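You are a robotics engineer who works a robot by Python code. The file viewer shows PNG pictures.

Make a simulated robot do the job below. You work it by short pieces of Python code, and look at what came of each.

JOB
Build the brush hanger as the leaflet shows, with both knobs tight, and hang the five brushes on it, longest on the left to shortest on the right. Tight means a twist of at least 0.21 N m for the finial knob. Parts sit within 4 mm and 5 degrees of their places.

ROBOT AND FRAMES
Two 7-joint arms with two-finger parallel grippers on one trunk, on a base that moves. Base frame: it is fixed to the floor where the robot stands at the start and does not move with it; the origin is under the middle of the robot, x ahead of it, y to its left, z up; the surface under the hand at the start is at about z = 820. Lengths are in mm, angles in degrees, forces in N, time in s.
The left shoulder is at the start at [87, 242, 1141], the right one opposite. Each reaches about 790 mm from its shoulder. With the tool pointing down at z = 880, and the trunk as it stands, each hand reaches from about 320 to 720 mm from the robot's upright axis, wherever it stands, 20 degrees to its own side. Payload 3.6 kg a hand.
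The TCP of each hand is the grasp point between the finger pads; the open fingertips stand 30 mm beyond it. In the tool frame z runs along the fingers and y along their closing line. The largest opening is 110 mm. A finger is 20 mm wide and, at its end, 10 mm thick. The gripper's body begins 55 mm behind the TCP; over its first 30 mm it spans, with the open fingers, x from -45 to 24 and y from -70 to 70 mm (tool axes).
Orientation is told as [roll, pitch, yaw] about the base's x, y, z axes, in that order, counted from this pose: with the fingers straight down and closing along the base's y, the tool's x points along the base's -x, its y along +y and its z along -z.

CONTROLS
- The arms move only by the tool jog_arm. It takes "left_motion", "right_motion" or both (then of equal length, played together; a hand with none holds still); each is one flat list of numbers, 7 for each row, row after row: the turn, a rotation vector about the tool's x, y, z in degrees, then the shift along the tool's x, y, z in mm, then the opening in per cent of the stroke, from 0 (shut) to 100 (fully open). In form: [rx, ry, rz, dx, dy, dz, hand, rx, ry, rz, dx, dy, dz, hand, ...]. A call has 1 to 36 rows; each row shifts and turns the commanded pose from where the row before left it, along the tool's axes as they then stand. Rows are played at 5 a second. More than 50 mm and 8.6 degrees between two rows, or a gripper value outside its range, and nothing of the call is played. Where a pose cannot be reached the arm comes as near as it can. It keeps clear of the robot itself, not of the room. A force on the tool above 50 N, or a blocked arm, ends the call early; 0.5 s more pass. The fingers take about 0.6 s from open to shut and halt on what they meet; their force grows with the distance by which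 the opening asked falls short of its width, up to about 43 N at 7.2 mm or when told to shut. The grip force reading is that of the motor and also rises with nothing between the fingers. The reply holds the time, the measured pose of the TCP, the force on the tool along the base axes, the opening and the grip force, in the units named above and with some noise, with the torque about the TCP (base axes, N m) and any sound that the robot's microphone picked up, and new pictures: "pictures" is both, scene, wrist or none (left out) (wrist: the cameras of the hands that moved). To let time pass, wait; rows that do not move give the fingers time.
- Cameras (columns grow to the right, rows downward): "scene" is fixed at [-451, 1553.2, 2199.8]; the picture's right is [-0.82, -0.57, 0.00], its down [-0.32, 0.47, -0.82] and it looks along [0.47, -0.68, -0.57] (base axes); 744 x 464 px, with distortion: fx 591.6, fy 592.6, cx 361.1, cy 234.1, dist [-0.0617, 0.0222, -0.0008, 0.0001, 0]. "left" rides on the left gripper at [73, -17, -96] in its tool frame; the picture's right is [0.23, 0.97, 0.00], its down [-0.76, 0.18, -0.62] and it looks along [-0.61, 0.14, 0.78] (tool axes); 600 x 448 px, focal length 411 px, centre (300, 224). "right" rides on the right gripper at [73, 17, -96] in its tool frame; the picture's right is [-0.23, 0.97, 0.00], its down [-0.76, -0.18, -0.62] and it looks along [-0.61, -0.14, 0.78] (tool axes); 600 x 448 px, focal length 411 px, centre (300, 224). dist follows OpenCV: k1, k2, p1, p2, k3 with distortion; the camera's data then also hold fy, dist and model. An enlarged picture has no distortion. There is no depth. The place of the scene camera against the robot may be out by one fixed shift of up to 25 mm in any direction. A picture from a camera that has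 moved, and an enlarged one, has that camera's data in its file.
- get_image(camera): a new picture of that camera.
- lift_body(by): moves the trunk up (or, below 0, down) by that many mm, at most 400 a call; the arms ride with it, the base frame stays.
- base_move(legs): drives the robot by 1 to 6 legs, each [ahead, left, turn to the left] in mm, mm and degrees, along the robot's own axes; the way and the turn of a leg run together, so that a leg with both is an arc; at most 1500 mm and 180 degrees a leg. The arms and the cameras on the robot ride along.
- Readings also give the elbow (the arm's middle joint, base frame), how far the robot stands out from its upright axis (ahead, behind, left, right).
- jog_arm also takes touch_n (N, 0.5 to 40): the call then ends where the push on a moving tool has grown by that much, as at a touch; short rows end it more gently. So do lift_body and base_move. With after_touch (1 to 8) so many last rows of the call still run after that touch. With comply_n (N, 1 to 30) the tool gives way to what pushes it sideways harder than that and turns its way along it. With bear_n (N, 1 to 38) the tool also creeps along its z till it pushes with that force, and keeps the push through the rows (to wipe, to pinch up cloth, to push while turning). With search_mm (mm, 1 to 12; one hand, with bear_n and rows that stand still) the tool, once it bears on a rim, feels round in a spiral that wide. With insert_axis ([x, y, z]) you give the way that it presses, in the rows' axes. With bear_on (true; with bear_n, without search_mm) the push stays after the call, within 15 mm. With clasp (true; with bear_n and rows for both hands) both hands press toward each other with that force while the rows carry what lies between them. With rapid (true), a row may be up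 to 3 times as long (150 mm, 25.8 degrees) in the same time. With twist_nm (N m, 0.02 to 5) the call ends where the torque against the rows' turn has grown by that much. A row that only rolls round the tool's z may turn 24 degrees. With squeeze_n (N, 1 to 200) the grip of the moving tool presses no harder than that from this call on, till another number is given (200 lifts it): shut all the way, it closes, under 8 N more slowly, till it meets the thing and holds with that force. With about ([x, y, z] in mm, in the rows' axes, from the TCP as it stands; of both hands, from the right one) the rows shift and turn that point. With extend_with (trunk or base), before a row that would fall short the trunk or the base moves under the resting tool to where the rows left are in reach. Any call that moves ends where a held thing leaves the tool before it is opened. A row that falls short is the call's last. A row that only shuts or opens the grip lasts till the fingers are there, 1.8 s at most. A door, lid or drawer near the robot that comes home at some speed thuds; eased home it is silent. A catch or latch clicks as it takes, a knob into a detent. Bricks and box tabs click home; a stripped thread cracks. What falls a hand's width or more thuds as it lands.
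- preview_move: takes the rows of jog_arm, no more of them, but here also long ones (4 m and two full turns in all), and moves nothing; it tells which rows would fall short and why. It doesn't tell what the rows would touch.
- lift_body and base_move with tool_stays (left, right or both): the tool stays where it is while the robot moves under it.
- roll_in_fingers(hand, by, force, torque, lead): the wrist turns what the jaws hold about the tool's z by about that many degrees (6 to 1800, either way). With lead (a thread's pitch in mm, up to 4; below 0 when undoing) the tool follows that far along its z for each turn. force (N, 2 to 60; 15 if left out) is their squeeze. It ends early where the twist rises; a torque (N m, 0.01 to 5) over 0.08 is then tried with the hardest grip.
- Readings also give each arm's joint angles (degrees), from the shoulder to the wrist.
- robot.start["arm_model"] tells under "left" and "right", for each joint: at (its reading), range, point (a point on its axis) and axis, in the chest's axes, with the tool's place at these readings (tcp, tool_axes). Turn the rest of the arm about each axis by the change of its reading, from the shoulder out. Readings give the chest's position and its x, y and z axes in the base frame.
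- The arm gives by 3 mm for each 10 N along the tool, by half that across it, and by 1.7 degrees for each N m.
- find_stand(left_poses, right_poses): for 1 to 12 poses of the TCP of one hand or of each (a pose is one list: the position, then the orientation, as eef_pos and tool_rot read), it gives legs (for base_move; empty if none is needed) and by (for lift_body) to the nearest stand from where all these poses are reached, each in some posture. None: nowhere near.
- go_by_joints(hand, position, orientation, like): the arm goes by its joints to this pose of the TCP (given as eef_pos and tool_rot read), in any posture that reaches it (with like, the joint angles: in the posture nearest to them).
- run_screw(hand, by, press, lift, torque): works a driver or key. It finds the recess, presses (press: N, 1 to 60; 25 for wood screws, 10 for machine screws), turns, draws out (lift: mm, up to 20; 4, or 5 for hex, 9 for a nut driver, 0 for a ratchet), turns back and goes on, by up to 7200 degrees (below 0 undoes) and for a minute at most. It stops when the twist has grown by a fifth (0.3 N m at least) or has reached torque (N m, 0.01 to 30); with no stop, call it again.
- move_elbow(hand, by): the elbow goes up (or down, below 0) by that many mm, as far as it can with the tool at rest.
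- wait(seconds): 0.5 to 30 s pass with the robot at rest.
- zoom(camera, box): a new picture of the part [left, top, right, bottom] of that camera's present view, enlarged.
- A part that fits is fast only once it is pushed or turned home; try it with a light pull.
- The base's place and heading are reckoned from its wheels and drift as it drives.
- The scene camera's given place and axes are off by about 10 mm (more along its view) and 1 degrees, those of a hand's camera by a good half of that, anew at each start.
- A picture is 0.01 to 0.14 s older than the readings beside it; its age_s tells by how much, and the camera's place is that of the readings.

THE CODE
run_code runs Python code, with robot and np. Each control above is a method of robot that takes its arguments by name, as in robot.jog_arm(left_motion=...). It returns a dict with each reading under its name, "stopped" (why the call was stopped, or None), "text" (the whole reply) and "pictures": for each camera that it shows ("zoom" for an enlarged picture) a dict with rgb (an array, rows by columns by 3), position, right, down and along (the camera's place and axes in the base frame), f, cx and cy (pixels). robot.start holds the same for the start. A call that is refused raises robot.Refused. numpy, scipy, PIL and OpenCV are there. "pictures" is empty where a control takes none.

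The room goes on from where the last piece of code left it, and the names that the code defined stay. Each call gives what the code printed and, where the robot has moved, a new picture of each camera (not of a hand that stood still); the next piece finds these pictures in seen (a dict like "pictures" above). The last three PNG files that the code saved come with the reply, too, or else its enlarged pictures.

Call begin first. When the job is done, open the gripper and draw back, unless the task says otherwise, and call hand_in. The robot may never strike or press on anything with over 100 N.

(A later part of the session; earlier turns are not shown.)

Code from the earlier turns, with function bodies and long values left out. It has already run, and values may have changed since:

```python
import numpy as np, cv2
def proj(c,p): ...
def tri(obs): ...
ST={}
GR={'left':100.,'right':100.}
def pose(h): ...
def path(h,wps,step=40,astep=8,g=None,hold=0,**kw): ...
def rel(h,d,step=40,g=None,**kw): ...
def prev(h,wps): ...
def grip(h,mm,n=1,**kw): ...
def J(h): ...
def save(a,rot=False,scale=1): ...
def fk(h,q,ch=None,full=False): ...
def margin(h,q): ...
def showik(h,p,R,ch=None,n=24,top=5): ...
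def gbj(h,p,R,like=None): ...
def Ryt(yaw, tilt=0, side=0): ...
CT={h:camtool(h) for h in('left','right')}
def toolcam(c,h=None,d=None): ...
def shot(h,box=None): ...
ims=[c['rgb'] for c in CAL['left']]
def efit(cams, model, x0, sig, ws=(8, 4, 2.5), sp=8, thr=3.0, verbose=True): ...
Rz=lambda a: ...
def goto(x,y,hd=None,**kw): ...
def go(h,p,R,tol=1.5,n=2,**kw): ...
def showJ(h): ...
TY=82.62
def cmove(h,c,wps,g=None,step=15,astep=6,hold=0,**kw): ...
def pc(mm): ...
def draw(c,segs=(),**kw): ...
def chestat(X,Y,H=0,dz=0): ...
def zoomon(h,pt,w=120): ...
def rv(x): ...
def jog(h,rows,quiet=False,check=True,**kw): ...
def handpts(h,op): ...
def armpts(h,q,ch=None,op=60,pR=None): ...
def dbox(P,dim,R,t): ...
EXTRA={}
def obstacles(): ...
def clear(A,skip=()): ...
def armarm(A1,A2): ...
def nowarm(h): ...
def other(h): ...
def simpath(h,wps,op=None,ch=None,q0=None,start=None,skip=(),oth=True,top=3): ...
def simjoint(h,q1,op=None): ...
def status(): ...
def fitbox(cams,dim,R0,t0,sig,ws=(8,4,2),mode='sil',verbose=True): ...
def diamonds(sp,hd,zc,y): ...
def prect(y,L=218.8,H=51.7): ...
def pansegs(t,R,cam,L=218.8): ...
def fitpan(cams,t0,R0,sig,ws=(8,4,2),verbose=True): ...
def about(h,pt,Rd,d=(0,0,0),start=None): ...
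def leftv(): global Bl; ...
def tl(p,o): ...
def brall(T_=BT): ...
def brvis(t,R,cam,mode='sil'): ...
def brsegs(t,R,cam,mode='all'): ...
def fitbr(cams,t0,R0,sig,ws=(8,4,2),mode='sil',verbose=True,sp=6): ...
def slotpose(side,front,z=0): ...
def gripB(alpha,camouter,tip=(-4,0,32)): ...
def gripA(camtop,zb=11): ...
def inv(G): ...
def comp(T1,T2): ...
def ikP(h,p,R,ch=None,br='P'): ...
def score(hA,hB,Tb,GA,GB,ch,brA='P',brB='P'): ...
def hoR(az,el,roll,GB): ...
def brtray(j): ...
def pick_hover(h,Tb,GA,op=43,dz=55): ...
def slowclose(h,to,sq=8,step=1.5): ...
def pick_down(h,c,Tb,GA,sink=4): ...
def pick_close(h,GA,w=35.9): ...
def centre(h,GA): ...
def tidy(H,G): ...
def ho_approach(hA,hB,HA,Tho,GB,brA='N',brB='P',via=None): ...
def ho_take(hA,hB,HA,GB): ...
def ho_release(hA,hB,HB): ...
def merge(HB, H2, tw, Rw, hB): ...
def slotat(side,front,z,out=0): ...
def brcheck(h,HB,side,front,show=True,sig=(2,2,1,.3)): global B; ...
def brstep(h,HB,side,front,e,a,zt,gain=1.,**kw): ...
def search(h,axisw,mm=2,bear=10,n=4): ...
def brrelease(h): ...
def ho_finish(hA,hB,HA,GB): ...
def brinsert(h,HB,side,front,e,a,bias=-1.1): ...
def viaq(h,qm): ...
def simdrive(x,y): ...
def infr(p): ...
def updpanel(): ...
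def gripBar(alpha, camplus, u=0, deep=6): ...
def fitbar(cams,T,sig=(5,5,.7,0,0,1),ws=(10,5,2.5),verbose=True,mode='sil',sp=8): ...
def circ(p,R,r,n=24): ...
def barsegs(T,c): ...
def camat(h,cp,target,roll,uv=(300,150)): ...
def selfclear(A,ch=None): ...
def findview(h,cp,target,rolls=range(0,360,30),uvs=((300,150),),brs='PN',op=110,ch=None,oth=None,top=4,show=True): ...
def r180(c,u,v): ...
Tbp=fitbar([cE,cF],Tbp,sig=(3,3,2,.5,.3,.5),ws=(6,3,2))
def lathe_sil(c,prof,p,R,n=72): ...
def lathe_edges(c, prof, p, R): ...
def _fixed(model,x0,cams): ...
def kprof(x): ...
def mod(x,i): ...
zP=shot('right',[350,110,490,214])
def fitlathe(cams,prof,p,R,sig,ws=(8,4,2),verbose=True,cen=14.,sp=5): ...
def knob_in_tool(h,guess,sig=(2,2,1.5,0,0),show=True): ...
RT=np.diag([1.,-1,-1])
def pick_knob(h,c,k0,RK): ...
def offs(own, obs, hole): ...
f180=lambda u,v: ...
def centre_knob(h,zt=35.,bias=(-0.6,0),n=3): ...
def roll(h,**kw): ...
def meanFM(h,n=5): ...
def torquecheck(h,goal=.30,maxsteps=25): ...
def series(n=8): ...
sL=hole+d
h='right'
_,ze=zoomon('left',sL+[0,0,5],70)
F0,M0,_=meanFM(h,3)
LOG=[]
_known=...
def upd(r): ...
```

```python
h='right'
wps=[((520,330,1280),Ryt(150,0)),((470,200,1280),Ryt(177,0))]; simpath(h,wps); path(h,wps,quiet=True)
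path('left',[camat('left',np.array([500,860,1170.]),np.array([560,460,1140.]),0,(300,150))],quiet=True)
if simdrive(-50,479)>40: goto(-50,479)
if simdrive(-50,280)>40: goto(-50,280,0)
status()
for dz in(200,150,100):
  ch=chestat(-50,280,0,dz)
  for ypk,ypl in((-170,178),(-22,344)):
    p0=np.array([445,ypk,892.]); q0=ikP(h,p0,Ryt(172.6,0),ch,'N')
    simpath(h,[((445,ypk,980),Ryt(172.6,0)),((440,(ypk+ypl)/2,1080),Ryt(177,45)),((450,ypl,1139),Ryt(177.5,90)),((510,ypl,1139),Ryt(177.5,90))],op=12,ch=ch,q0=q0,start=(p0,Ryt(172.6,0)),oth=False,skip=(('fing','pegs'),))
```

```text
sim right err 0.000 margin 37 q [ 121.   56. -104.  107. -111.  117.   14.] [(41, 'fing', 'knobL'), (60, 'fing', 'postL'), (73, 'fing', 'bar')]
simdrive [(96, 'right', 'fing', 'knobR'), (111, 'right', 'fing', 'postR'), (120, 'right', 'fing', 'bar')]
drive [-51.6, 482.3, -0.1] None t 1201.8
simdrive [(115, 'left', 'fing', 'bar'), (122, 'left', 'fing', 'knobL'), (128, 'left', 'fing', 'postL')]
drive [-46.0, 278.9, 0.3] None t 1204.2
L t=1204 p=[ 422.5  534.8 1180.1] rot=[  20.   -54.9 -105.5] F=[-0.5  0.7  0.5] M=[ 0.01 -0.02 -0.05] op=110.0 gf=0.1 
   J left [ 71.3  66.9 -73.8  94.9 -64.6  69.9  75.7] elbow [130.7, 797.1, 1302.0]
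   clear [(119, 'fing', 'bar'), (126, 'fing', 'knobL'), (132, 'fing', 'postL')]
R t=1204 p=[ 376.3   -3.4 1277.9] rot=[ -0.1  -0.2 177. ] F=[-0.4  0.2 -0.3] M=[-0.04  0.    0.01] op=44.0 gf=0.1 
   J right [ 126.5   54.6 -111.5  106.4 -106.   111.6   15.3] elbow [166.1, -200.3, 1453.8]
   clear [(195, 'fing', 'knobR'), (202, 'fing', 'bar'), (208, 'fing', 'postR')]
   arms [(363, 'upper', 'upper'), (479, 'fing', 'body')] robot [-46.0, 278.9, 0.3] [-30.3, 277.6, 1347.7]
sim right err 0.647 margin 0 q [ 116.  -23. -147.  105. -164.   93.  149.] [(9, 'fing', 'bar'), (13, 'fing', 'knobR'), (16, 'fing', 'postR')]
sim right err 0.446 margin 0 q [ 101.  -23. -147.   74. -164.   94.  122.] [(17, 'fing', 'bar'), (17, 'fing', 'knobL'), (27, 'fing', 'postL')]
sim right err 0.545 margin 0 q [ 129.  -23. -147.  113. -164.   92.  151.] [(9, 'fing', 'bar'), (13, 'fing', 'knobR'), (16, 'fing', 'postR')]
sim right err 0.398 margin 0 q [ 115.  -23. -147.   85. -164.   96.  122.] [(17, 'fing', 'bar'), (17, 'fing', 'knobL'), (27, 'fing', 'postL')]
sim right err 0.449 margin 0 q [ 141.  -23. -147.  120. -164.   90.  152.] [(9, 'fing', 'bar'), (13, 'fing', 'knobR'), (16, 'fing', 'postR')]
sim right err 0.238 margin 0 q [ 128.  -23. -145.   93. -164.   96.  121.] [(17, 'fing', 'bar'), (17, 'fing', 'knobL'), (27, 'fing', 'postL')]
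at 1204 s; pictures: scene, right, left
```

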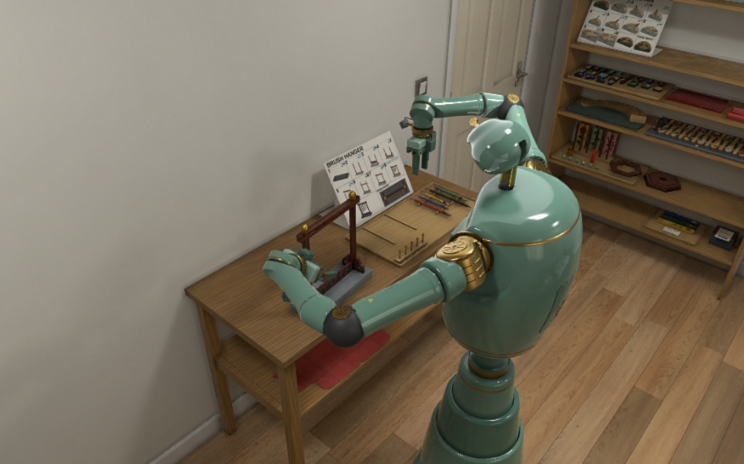

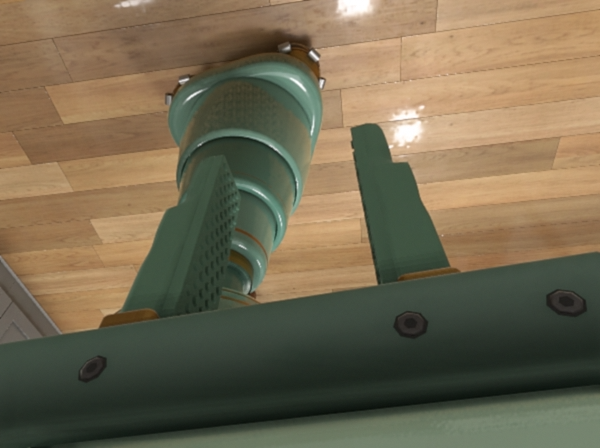

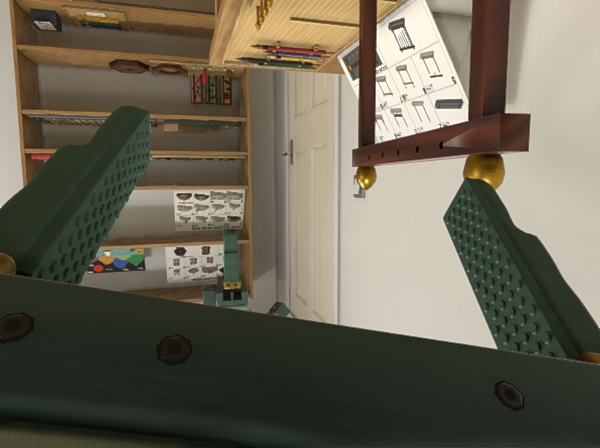

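```python
for dz in(200,130):
  ch=chestat(-46,279,0,dz); ch[0][0]=-30+(200-dz)*.3
  for ypk,ypl in((-170,178),(-22,344)):
    p1=np.array([510,ypl,1139.]); q1=ikP(h,p1,Ryt(177.5,90),ch,'P'); print(dz,np.round(q1))
    simpath(h,[((450,ypl,1139),Ryt(177.5,90)),((440,(ypk+ypl)/2,1080),Ryt(177,45)),((445,ypk,980),Ryt(172.6,0)),((445,ypk,892),Ryt(172.6,0))],op=12,ch=ch,q0=q1,start=(p1,Ryt(177.5,90)),oth=False,skip=(('fing','pegs'),))
    showik(h,np.array([445,ypk,892.]),Ryt(172.6,0),ch,top=4)
```

```text
200 [ 51.  28. -81. 104.  -9. -91. -61.]
sim right err 0.000 margin 19 q [  44.   43.  -54.   52.   88.  -86. -145.] [(38, 'fing', 'knobR'), (39, 'fing', 'bar'), (42, 'fing', 'postR')]
   [  57.   46.  -85.   52. -117.   73.   -7.] m 47 elbow [ 191. -168. 1220.] wrist [ 445. -170. 1082.]
   [  51.   45.  -71.   52.   97.  -79. -145.] m 27 elbow [ 182. -165. 1203.] wrist [ 445. -170. 1082.]
   [  36.   35.  -26.   52.   73.  -98. -147.] m 25 elbow [ 166. -130. 1147.] wrist [ 445. -170. 1082.]
   [ 45.   1.  57.  52. 112. 100. -66.] m 24 elbow [ 224.    8. 1139.] wrist [ 445. -170. 1082.]
200 [  57.   -1.  -89.   79.   -1. -101.  -54.]
sim right err 0.000 margin 22 q [  47.   37.  -67.   68.   87.  -88. -118.] [(42, 'fing', 'table'), (45, 'fing', 'knobL'), (47, 'fing', 'bar')]
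   [  61.   39.  -93.   68.   97.  -74. -119.] m 53 elbow [ 218. -137. 1220.] wrist [ 445.  -22. 1082.]
   [  43.   35.  -57.   68.   83.  -93. -119.] m 53 elbow [ 185. -122. 1158.] wrist [ 445.  -22. 1082.]
   [  30.   23.  -26.   68.   67. -109. -124.] m 46 elbow [ 161.  -74. 1107.] wrist [ 445.  -22. 1082.]
   [  62.   39.  -94.   68. -123.   73.   20.] m 41 elbow [ 219. -137. 1222.] wrist [ 445.  -22. 1082.]
130 [  59.   30.  -78.  116.    3. -100.  -66.]
sim right err 0.000 margin 8 q [  50.   55.  -57.   73.   97.  -95. -132.] [(38, 'fing', 'knobR'), (39, 'fing', 'bar'), (42, 'fing', 'postR')]
   [  66.   58.  -84.   73. -122.   82.   -1.] m 42 elbow [ 179. -213. 1189.] wrist [ 445. -170. 1082.]
   [  43.   52.  -44.   73.   94. -101. -131.] m 41 elbow [ 160. -195. 1126.] wrist [ 445. -170. 1082.]
   [  33.   40.  -18.   73.   83. -117. -132.] m 40 elbow [ 156. -158. 1076.] wrist [ 445. -170. 1082.]
   [  62.   58.  -77.   73.  103.  -85. -133.] m 39 elbow [ 175. -212. 1178.] wrist [ 445. -170. 1082.]
130 [  69.    0.  -89.   91.   13. -114.  -54.]
sim right err 0.000 margin 19 q [  59.   47.  -73.   86.   96.  -95. -106.] [(42, 'fing', 'table'), (45, 'fing', 'knobL'), (47, 'fing', 'bar')]
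   [  51.   45.  -61.   86.   93. -102. -106.] m 58 elbow [ 196. -165. 1122.] wrist [ 445.  -22. 1082.]
   [  68.   48.  -87.   86.   99.  -86. -107.] m 58 elbow [ 218. -176. 1175.] wrist [ 445.  -22. 1082.]
   [  73.   48.  -95.   86. -127.   82.   25.] m 37 elbow [ 225. -176. 1189.] wrist [ 445.  -22. 1082.]
   [  30.   20.  -13.   86.   77. -137. -109.] m 27 elbow [ 165.  -65. 1021.] wrist [ 445.  -22. 1082.]
at 1204 s; pictures: none, as the robot has not moved
```

```python
RP=Ryt(82.6,0); ph=np.array([400,-130,1080.]); q1=ikP(h,ph,RP,None,'P'); print(np.round(q1)); simjoint(h,q1)
def flipto(h,p,R,q1,n=12):
    try: return gbj(h,p,R,q1)
    except robot.Refused as e: print('refused:',e)
    qs=J(h); wps=[fk(h,qs+(q1-qs)*f) for f in np.linspace(0,1,n+1)[1:]]; wps[-1]=(p,R)
    simpath(h,wps); print(prev(h,wps)[:200])
flipto(h,ph,RP,q1)
```

```text
[  65.   66.  -68.   95.  113. -106.  -21.]
simjoint [(146, 'body', 'knobR'), (149, 'fing', 'knobR'), (155, 'body', 'bar'), (162, 'fing', 'postR')] [ 375.52 -130.   1080.  ] [ 590.89  144.38 1387.67]
R t=1210 p=[ 398.6 -129.9 1080.3] rot=[ 0.2  0.1 82.7] F=[ 0.7  0.2 -0.2] M=[-0.02 -0.01  0.02] op=44.0 gf=0.1 
   J [  65.9   66.3  -69.    95.2  112.9 -106.   -21.6]
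at 1210 s; pictures: scene, right
```

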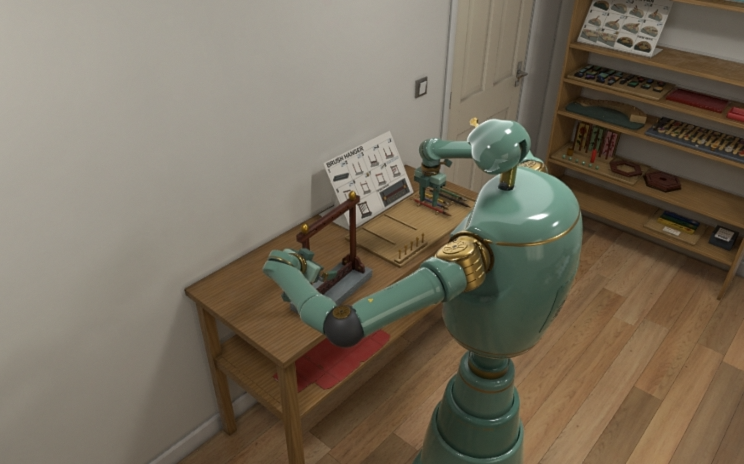

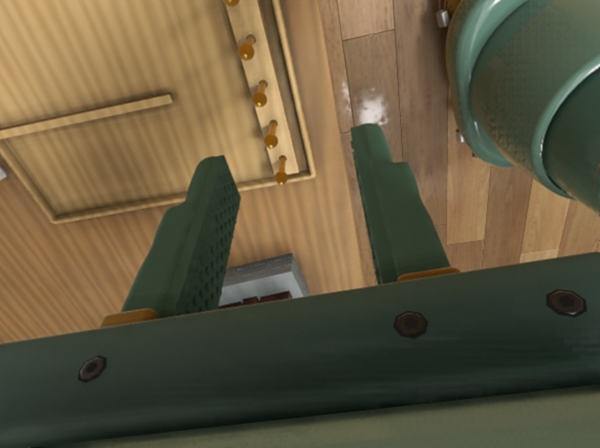

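```python
path(h,[((430,-215,1000),RP),((432,-205,945),RP)],g=pc(60),hold=2)
cP1=shot(h); save(cP1)
zP1=zoomon(h,np.array([440,-170,865.]),150)[1]
V=camat(h,np.array([290,-260,930.]),np.array([445,-110,860.]),0,(300,120)); simpath(h,[((400,-230,970),Ryt(100,-15)),V],op=80); print(prev(h,[((400,-230,970),Ryt(100,-15)),V])[:200])
save(zP1)
```

```text
R t=1211 p=[ 432.2 -206.1  946.2] rot=[-0.1 -0.1 82.8] F=[ 0.  -0.1 -0.4] M=[-0.02  0.03 -0.01] op=60.3 gf=0.1 
sim right err 0.000 margin 50 q [  2.  36.  15.  73. 105. -81. -67.] [(26, 'fing', 'pegs'), (74, 'fing', 'table'), (100, 'body', 'pegs')]
every row is in reach
at 1211 s; pictures: scene, right, im0147.png, im0148.png
```

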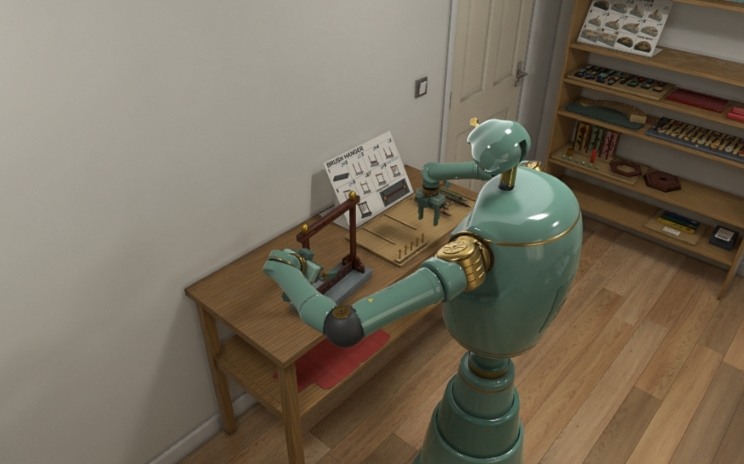

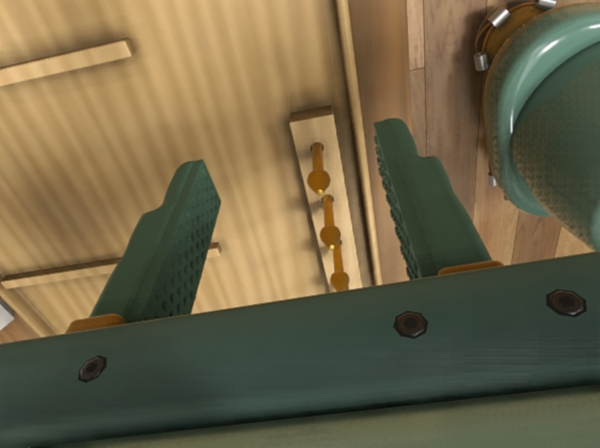

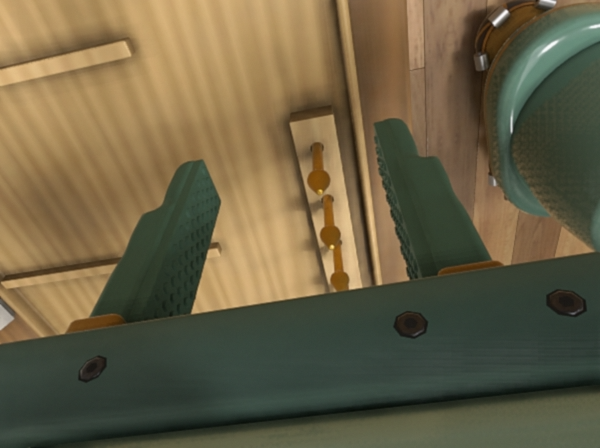

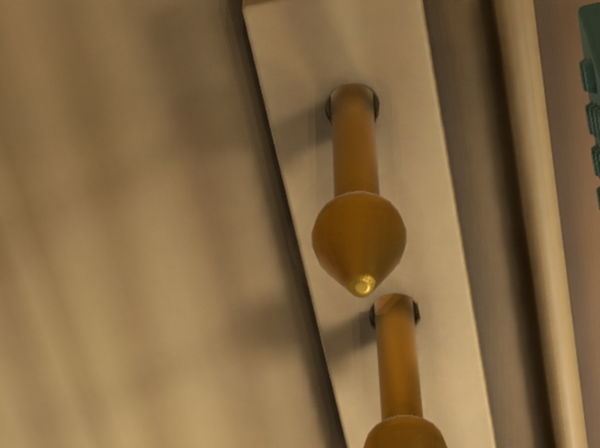

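```python
tp_,e=tri([r180(zP,686/1.5,87/1.5),(zP1,363,285)]); print(tp_,e)
hp_,e=tri([r180(zP,688/1.5,468/1.5),(zP1,352.5,104)]); print(hp_,e)
cams=[zP,zP1]
for z in cams: z['nomask']=True
def pprof(x): return [(x[0],-44),(x[0],x[1]),(x[2],x[3]),(x[4],x[5]),(x[6],0)]
def mod(x,i):
    S_=lathe_edges(cams[i],pprof(x),np.array([x[7+2*i],x[8+2*i],x[11]]),np.eye(3))
    S_[8:24]=[None]*16
    return S_
x=np.array([3,-17,5.9,-12.5,5.8,-10,1.3,*tp_[:2],*tp_[:2],tp_[2]])
for ws in((10,6),(4,3)): x=efit(cams,_fixed(mod,x,cams),x,[.5,1,.5,1,.5,1,.5,1,1,1,1,1],ws,sp=4)
save(np.hstack([draw(cams[i],mod(x,i),scale=1)[::-1,::-1] for i in (0,1)]),scale=1.3)
```

```text
[ 431.69 -170.07  883.54] [0.85 0.85]
[ 431.38 -171.01  839.74] [0.97 0.97]
fit [   2.87  -15.98    5.7   -12.98    5.76  -10.01    1.3   432.42 -167.7   432.58 -170.62  884.07] n [127, 110] med 0.35 sd [0.01 0.48 0.06 0.47 0.04 0.47 0.21 0.52 0.72 0.02 0.06 0.46]
fit [   2.88  -16.01    5.69  -12.98    5.79  -10.07    1.31  433.03 -166.83  432.6  -170.56  884.01] n [126, 107] med 0.33 sd [0.02 0.49 0.06 0.48 0.05 0.48 0.21 0.53 0.75 0.02 0.07 0.46]
at 1211 s; pictures: im0149.png
```

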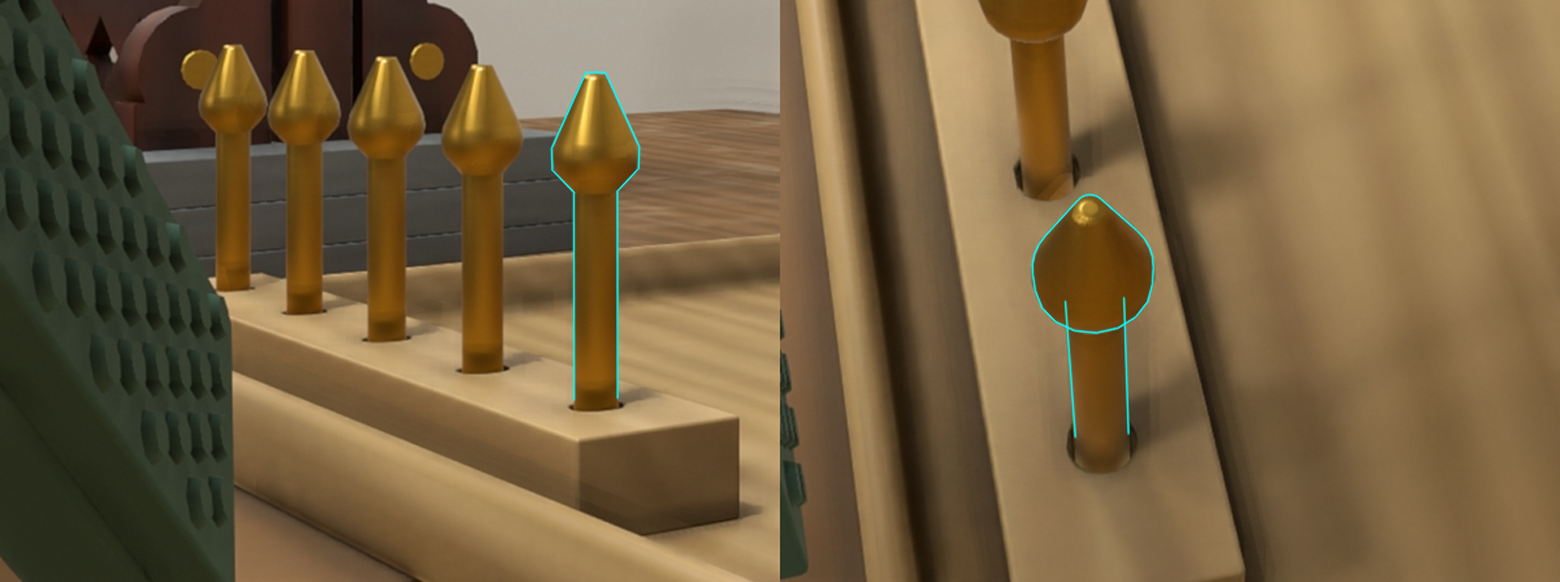

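```python
PL_=57.
def PP(L=44): return [(2.85,-L),(2.85,-16),(5.7,-13),(5.78,-10),(1.3,0)]
def pegsegs(c,p,R,L=44):
    S_=lathe_edges(c,PP(L),p,R); S_[8:24]=[None]*16
    cl=R.T@(c['position']-p); el=np.arctan2(cl[2]+13,np.hypot(cl[0],cl[1]))
    if el>.3:
        hid=min(L-3,13+5.7*np.tan(el)+2)
        for k in(0,1):
            if S_[k] is not None: A,Bq=S_[k]; S_[k]=(A,A+(Bq-A)*(L-max(hid,16))/(L-16))
    return S_
def fitpeg(cams,p,R,sig,ws=(12,6,3),L=44,verbose=True,sp=5):
    c0=np.array([0,0,-11.5])
    def ps(x): R1=R@rv([x[3],x[4],0]); return p+R@(x[:3]+c0)-R1@c0,R1
    m=lambda x,i: pegsegs(cams[i],*ps(x),L)
    return ps(efit(cams,_fixed(m,np.zeros(5),cams),np.zeros(5),sig,ws,verbose=verbose,sp=sp))
def tipfind(c,p,w=14):
    # bright tip of a standing peg near its predicted pixel
    u,v=np.round(proj(c,p)).astype(int); a=c['rgb'].astype(float); s=a[max(0,v-w):v+w+1,max(0,u-w):u+w+1]
    y=cv2.GaussianBlur(s[...,0]+s[...,1]-1.6*s[...,2],(0,0),1.); j,i=np.unravel_index(np.argmax(y),y.shape); return np.array([max(0,u-w)+i,max(0,v-w)+j],float)
def pegzoom(h,pt,w=110):
    c=shot(h); u,v=proj(c,pt); return shot(h,[u-w/2,v-w*.373,u+w/2,v+w*.373])
def peg_hover(h,pt):
    go(h,pt+[0,0,9.5+32],RP,step=20,g=pc(26)); z=pegzoom(h,pt+[0,0,-20],130); z['nomask']=False
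    T=fitpeg([z],pt,np.eye(3),(3,3,.3,0,0),ws=(28,14,6,3)); return z,T
PEG=[np.array([432.6,-170.6,883.6])+Rz(TY-.4)@[36.3*i,0,0] for i in range(5)]
z,T=peg_hover(h,PEG[0]); save(draw(z,pegsegs(z,*T),scale=1))
```

```text
R t=1212 p=[ 433.4 -171.2  924.9] rot=[-0.2  0.1 82.4] F=[0.1 0.7 0.3] M=[0.01 0.01 0.02] op=26.4 gf=0.0 
fit [-1.03  0.28  0.33  0.    0.  ] n [90] med 0.75 sd [0.05 0.11 0.23]
at 1212 s; pictures: scene, right, im0150.png
```

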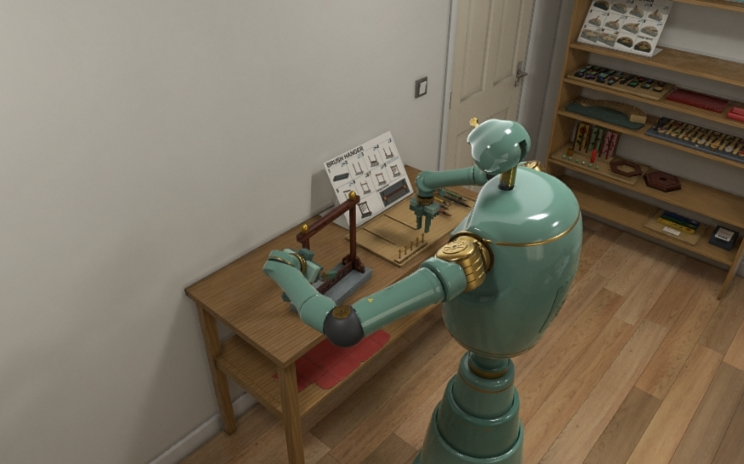

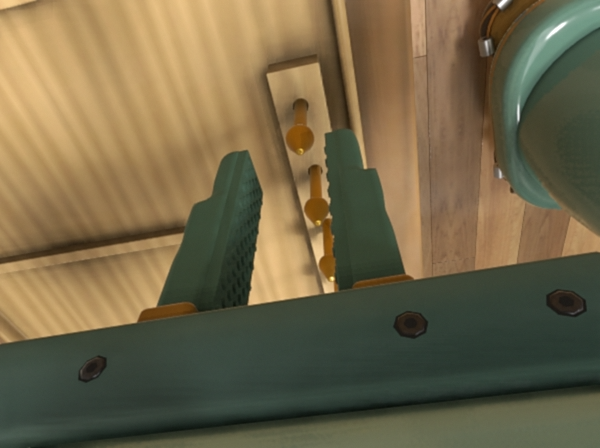

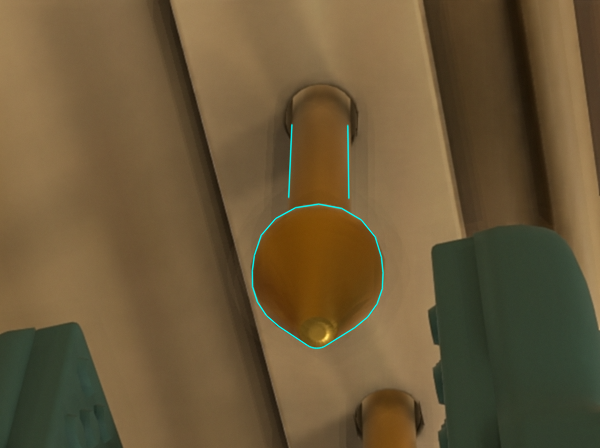

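```python
def peg_take(h,z,T,show=True):
    pk=T[0]+[0,0,9.5]
    cmove(h,z,[(pk+[0,0,15],RP),(pk,RP)],step=5,touch_n=2.5,hold=2,quiet=True)
    g=np.array([0,0,9.5])
    for i in range(3):
        p,R=pose(h); z=pegzoom(h,p+R@[0,0,28],130); tz=toolcam(z)
        Tt=fitpeg([tz],R.T@(T[0]-p) if i==0 else g,RT,(2,2,.6,0,0),ws=(30,14,6,3),verbose=False); print('peg in tool',Tt[0],efit.n,'%.2f'%efit.med)
        d=Tt[0]-g
        if np.abs(d[:2]).max()<.5 and abs(d[2])<2: break
        jog(h,[[0,0,0,*d,GR[h]]]+[[0]*6+[GR[h]]]*2,quiet=True,touch_n=3)
    jog(h,[[0]*6+[0]]*2,squeeze_n=4,quiet=True); jog(h,[[0]*6+[0]]*2,squeeze_n=25)
    assert abs(ST[h+'_opening']-10.8)<2,'bad grip'
    r=rel(h,[0,0,22],step=4,touch_n=4,quiet=True); assert not r['stopped']
    rel(h,[0,0,70],step=25,hold=2)
    p,R=pose(h); z=pegzoom(h,p+R@[0,0,38],150); tz=toolcam(z)
    H=fitpeg([tz],g,RT,(1,1,1,3,3),ws=(20,10,4),L=54)
    if show: save(draw(tz,pegsegs(tz,*H,54),scale=1))
    return H
HP=peg_take(h,z,T); print(HP)
```

```text
peg in tool [-0.83 -1.59  8.84] 114 0.62
peg in tool [1.68 0.72 8.91] 114 0.70
peg in tool [1.12 0.39 9.7 ] 123 0.71
R t=1219 p=[ 432.8 -170.5  894.8] rot=[ 0.  -0.1 82.3] F=[-0.4  0.3  0. ] M=[-0.02 -0.01  0.  ] op=10.3 gf=24.5 
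R t=1222 p=[ 430.2 -172.6  985.1] rot=[ 0.  -0.1 82.3] F=[-0.5 -0.3 -0.5] M=[-0.01 -0.02  0.  ] op=10.3 gf=23.8 
fit [-0.03 -0.31  0.2  -0.74 -2.34] n [74] med 0.58 sd [0.38 0.12 0.74 0.31 1.1 ]
(array([-0.5 ,  0.16,  9.31]), array([[ 1.  ,  0.  , -0.04],
       [-0.  , -1.  , -0.01],
       [-0.04,  0.01, -1.  ]]))
at 1222 s; pictures: scene, right, im0151.png
```

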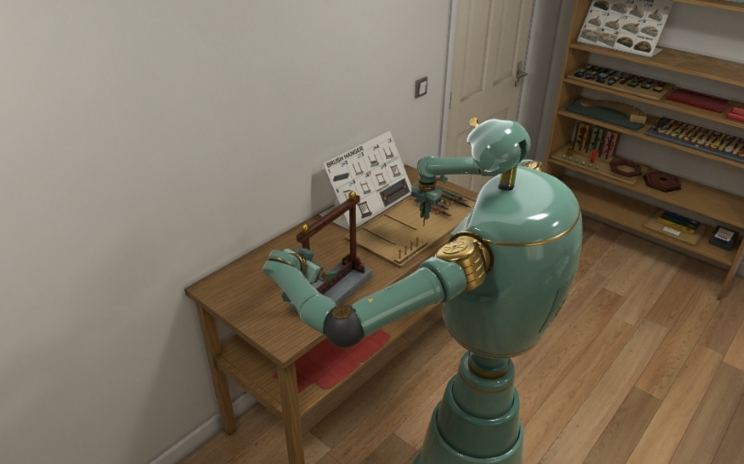

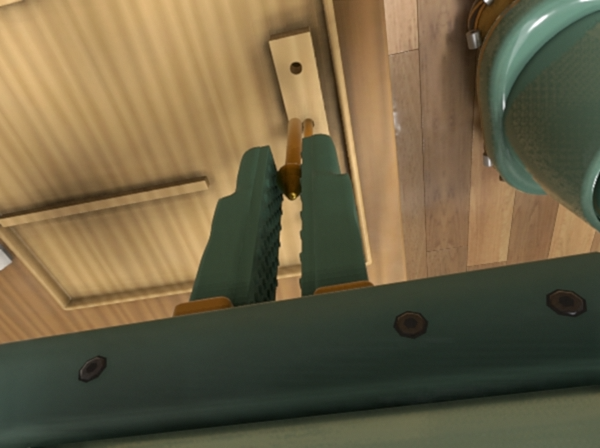

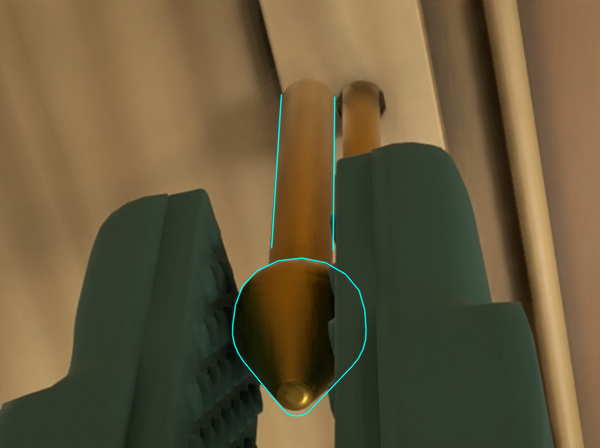

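```python
RI=Ryt(177.4,90)
def holeguess(k): return Tbp[0]+Tbp[1]@[41.5*(k-2),10.85,0]
hg=holeguess(0); pre=hg-RI[:,2]*(67+40)
wps=[((425,-60,1040),Ryt(120,20)),((425,80,1100),Ryt(160,60)),(pre,RI)]
simpath(h,wps); path(h,wps,hold=1); showJ(h)
VO=camat('left',np.array([480,600,1142.]),np.array([535,260,1139.]),0,(300,150)); simpath('left',[VO],op=110); path('left',[VO],hold=2,quiet=True)
cR=shot(h); cL=shot('left')
save(draw(cR,barsegs(Tbp,cR),pts=[holeguess(k) for k in range(5)]),rot=True); save(draw(cL,barsegs(Tbp,cL),pts=[holeguess(k) for k in range(5)]),rot=True)
```

```text
sim right err 0.000 margin 20 q [ 39.  28. -73. 116. -16. -96. -69.] [(76, 'fing', 'knobR'), (77, 'fing', 'bar'), (80, 'fing', 'postR')]
R t=1226 p=[ 445.   187.9 1138.9] rot=[   9.8   89.8 -172.7] F=[-0.2  0.3 -0.5] M=[ 0.03  0.   -0.01] op=10.3 gf=23.6 
   J right [  69.1   27.3 -106.6  115.    11.8 -120.2  -34.6] elbow [251.4, -82.0, 1226.7]
sim left err 0.000 margin 53 q [ 69.  49. -70.  76. -67.  71.  74.] [(39, 'fing', 'bar'), (55, 'fing', 'knobL'), (57, 'fing', 'postL')]
at 1228 s; pictures: scene, right, left, im0152.png, im0153.png
```

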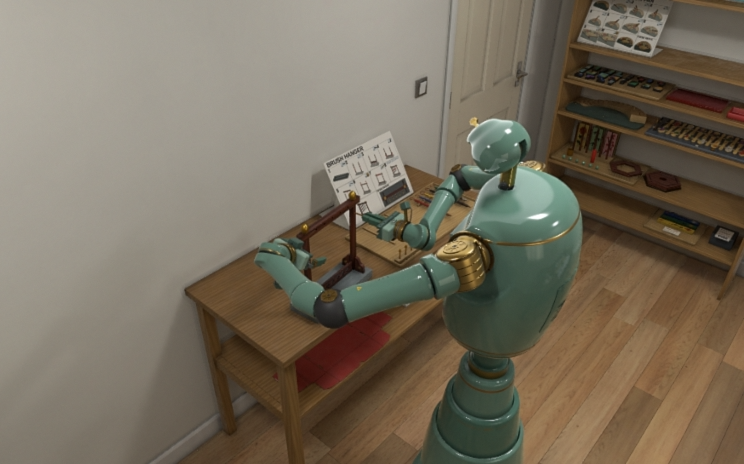

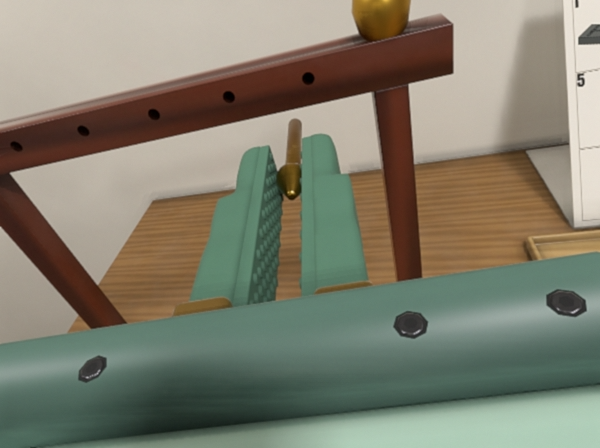

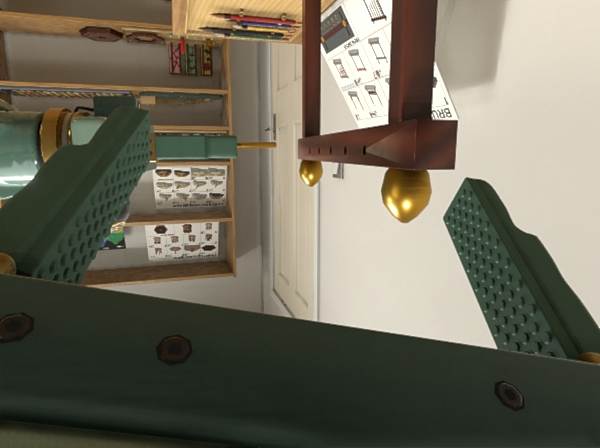

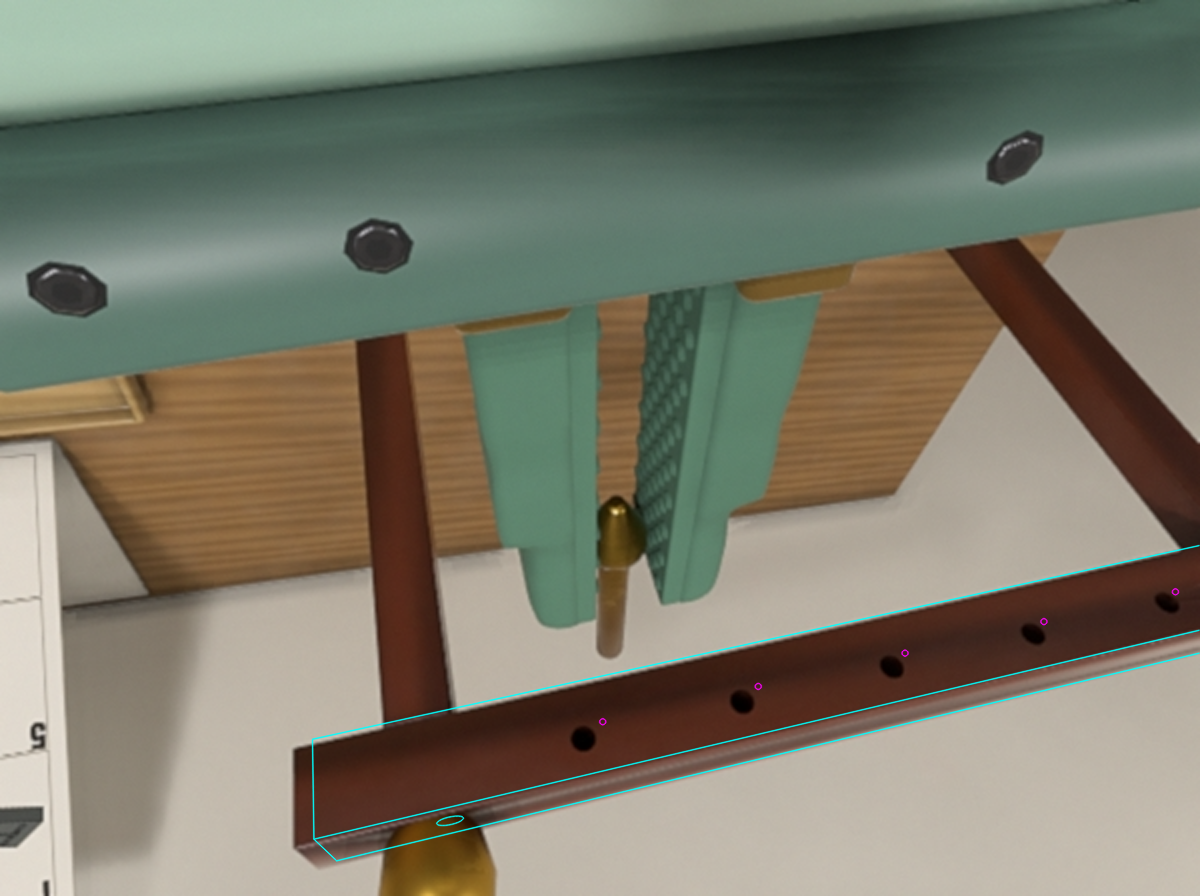

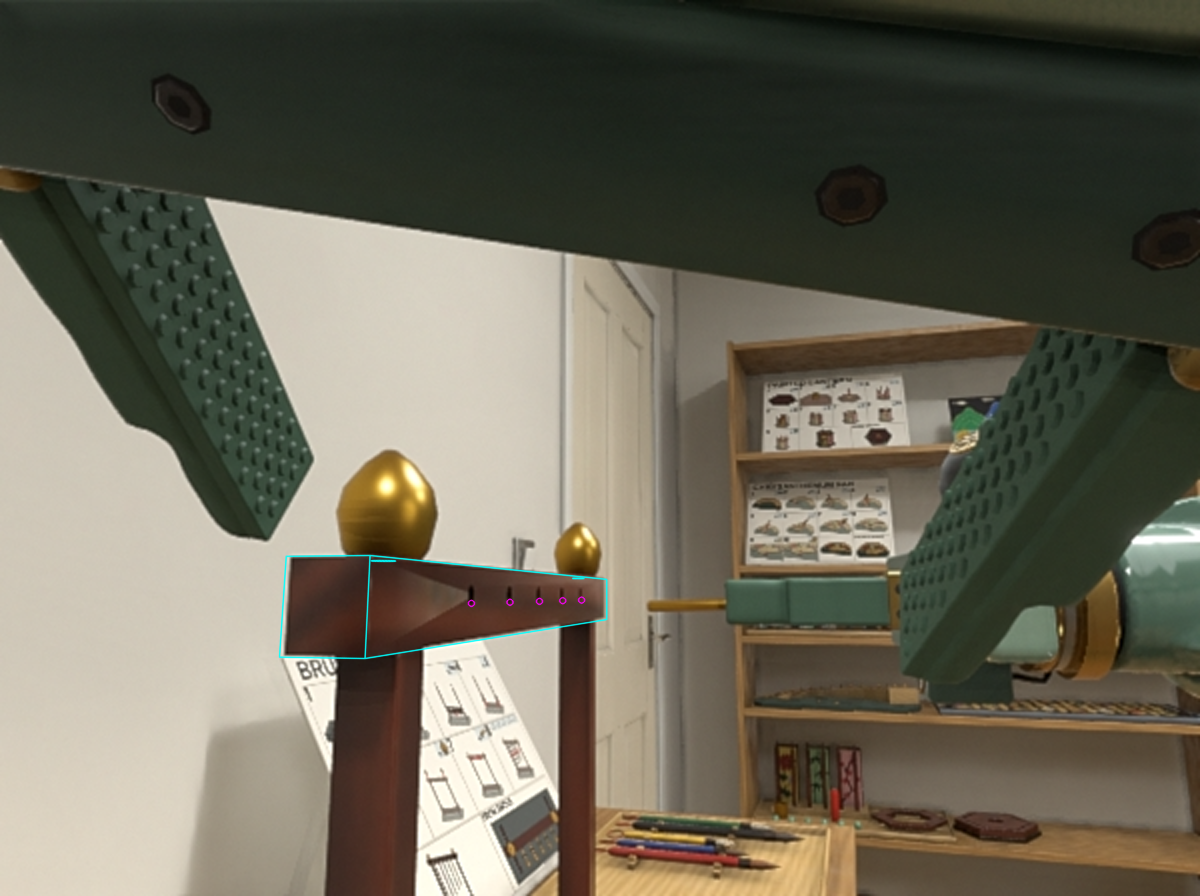

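```python
def holes_in(c,pts,w=14):
    o=[]
    for p in pts:
        u,v=proj(c,p); u,v=int(round(u)),int(round(v)); a=c['rgb'].astype(float).sum(2)
        if not(w<u<600-w and w<v<448-w): o.append(None); continue
        s=cv2.GaussianBlur(a[v-w:v+w+1,u-w:u+w+1],(0,0),.7); s=cv2.resize(s,None,fx=4,fy=4,interpolation=cv2.INTER_CUBIC)
        j,i=np.unravel_index(np.argmin(cv2.GaussianBlur(s,(0,0),5)),s.shape); m=(s<(s.min()+np.percentile(s,35))/2).astype(np.uint8)
        n,l,st,ce=cv2.connectedComponentsWithStats(m); o.append(np.array([u-w,v-w])+(ce[l[j,i]]+.5)/4-.5 if l[j,i] else None)
    return o
def gam(a,g=.45): return (255*(np.clip(a.astype(float)/255,0,1))**g).astype(np.uint8)
zh=shot(h,[308-30,78-22,308+30,78+23]); _,zs=zoomon('left',hg+[-35,0,0],110)
save(np.hstack([gam(zh['rgb']),zs['rgb'][::-1,::-1]]))
zl=shot('left',[318,0,460,106]); save(zl,rot=True,scale=1.6)
```

```text
at 1228 s; pictures: im0154.png, im0155.png
```

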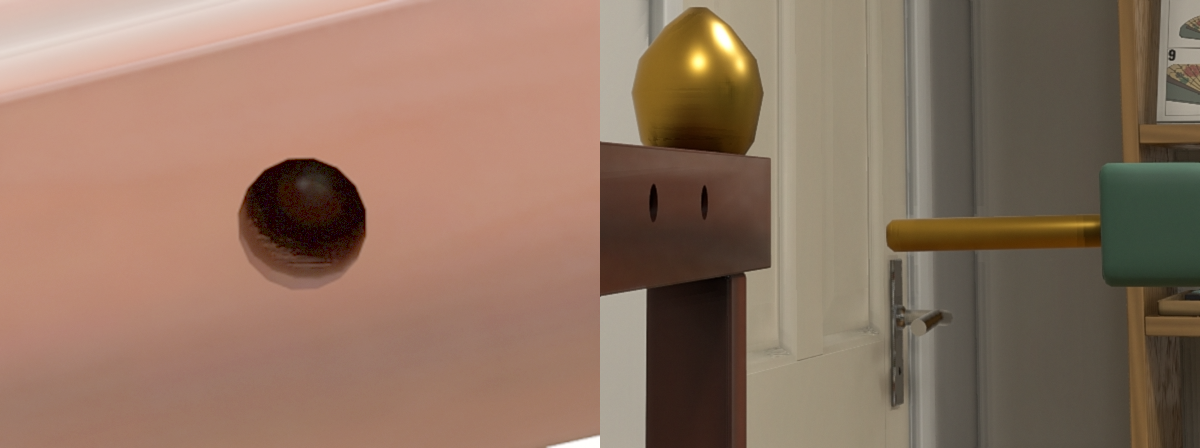

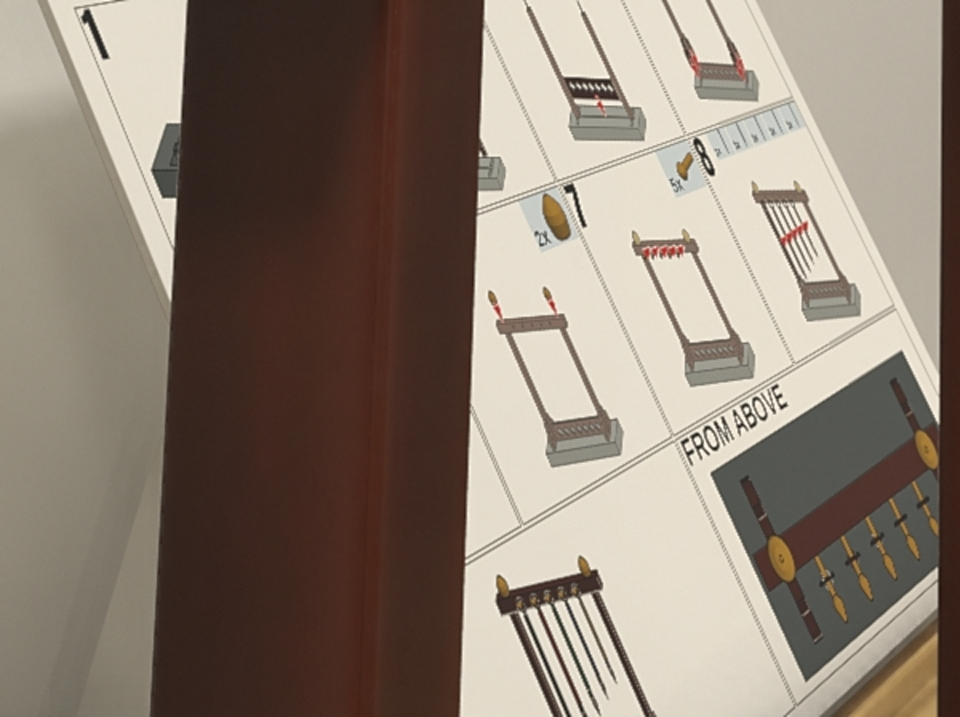

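```python
uvR=holes_in(cR,[holeguess(k)+[0,-4,3] for k in range(5)]); uvL=holes_in(cL,[holeguess(k)+[0,-2,2] for k in range(5)],w=5); print(uvR,uvL)
HO=[tri([(cR,*a),(cL,*b)]) for a,b in zip(uvR,uvL)]; print(HO); HO=[x[0] for x in HO]
ims=[];ZH=[]
for el in(20,12,4,-4):
    n=Rz(-2.6)@np.array([-np.cos(np.radians(el)),0,np.sin(np.radians(el))]); p,R=camat(h,HO[0]+n*225,HO[0],180,(300,50))
    R=Ryt(177.4,90+16.2-el); p=HO[0]+n*225-R@CT[h][0]
    path(h,[(p,R)],hold=2,quiet=True,step=20); _,z=zoomon(h,HO[0],40); ZH.append(z); d=z['position']-HO[0]; print(el,np.degrees(np.arctan2(d[2],-d[0])),np.degrees(np.arctan2(d[1],-d[0])))
    ims.append(gam(z['rgb'])[24:424,100:500])
save(np.vstack([np.hstack(ims[:2]),np.hstack(ims[2:])]))
```

```text
[array([307.84,  78.01]), array([228.5,  96.4]), array([153.62, 113.98]), array([ 82.89, 130.36]), array([ 15.96, 145.68])] [None, array([318.65, 149.94]), array([330.27, 149.75]), array([344.85, 150.27]), array([363.79, 150.41])]
Traceback (most recent call last):
  File "code187", line 2, in <module>
    HO=[tri([(cR,*a),(cL,*b)]) for a,b in zip(uvR,uvL)]; print(HO); HO=[x[0] for x in HO]
                     ^^^^^^^
TypeError: Value after * must be an iterable, not NoneType
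at 1228 s; pictures: none, as the robot has not moved
```

```python
HO=[tri([(cR,*a),(cL,*b)]) for a,b in zip(uvR[1:],uvL[1:])]; print(HO); HO=[x[0] for x in HO]; HO=[HO[0]-(HO[3]-HO[0])/3]+HO
ims=[];ZH=[]
for el in(20,12,4,-4):
    n=Rz(-2.6)@np.array([-np.cos(np.radians(el)),0,np.sin(np.radians(el))])
    R=Ryt(177.4,90+16.2-el); p=HO[0]+n*225-R@CT[h][0]
    path(h,[(p,R)],hold=2,quiet=True,step=20); _,z=zoomon(h,HO[0],40); ZH.append(z); d=z['position']-HO[0]; print(el,np.degrees(np.arctan2(d[2],-d[0])),np.degrees(np.arctan2(d[1],-d[0])))
    ims.append(gam(z['rgb'])[24:424,100:500])
save(np.vstack([np.hstack(ims[:2]),np.hstack(ims[2:])]))
```

```text
[(array([ 552.95,  216.44, 1141.93]), array([0.03, 0.03])), (array([ 554.81,  258.5 , 1141.79]), array([0.05, 0.05])), (array([ 556.56,  300.42, 1142.01]), array([0.27, 0.27])), (array([ 558.32,  342.23, 1142.09]), array([0.28, 0.28]))]
20 19.193908705327008 1.498347736306236
12 11.56736539348686 1.4436489777295738
4 4.444300459890968 1.294418733331035
-4 -4.1634932605680435 1.4598264524335578
at 1231 s; pictures: scene, right, im0156.png
```

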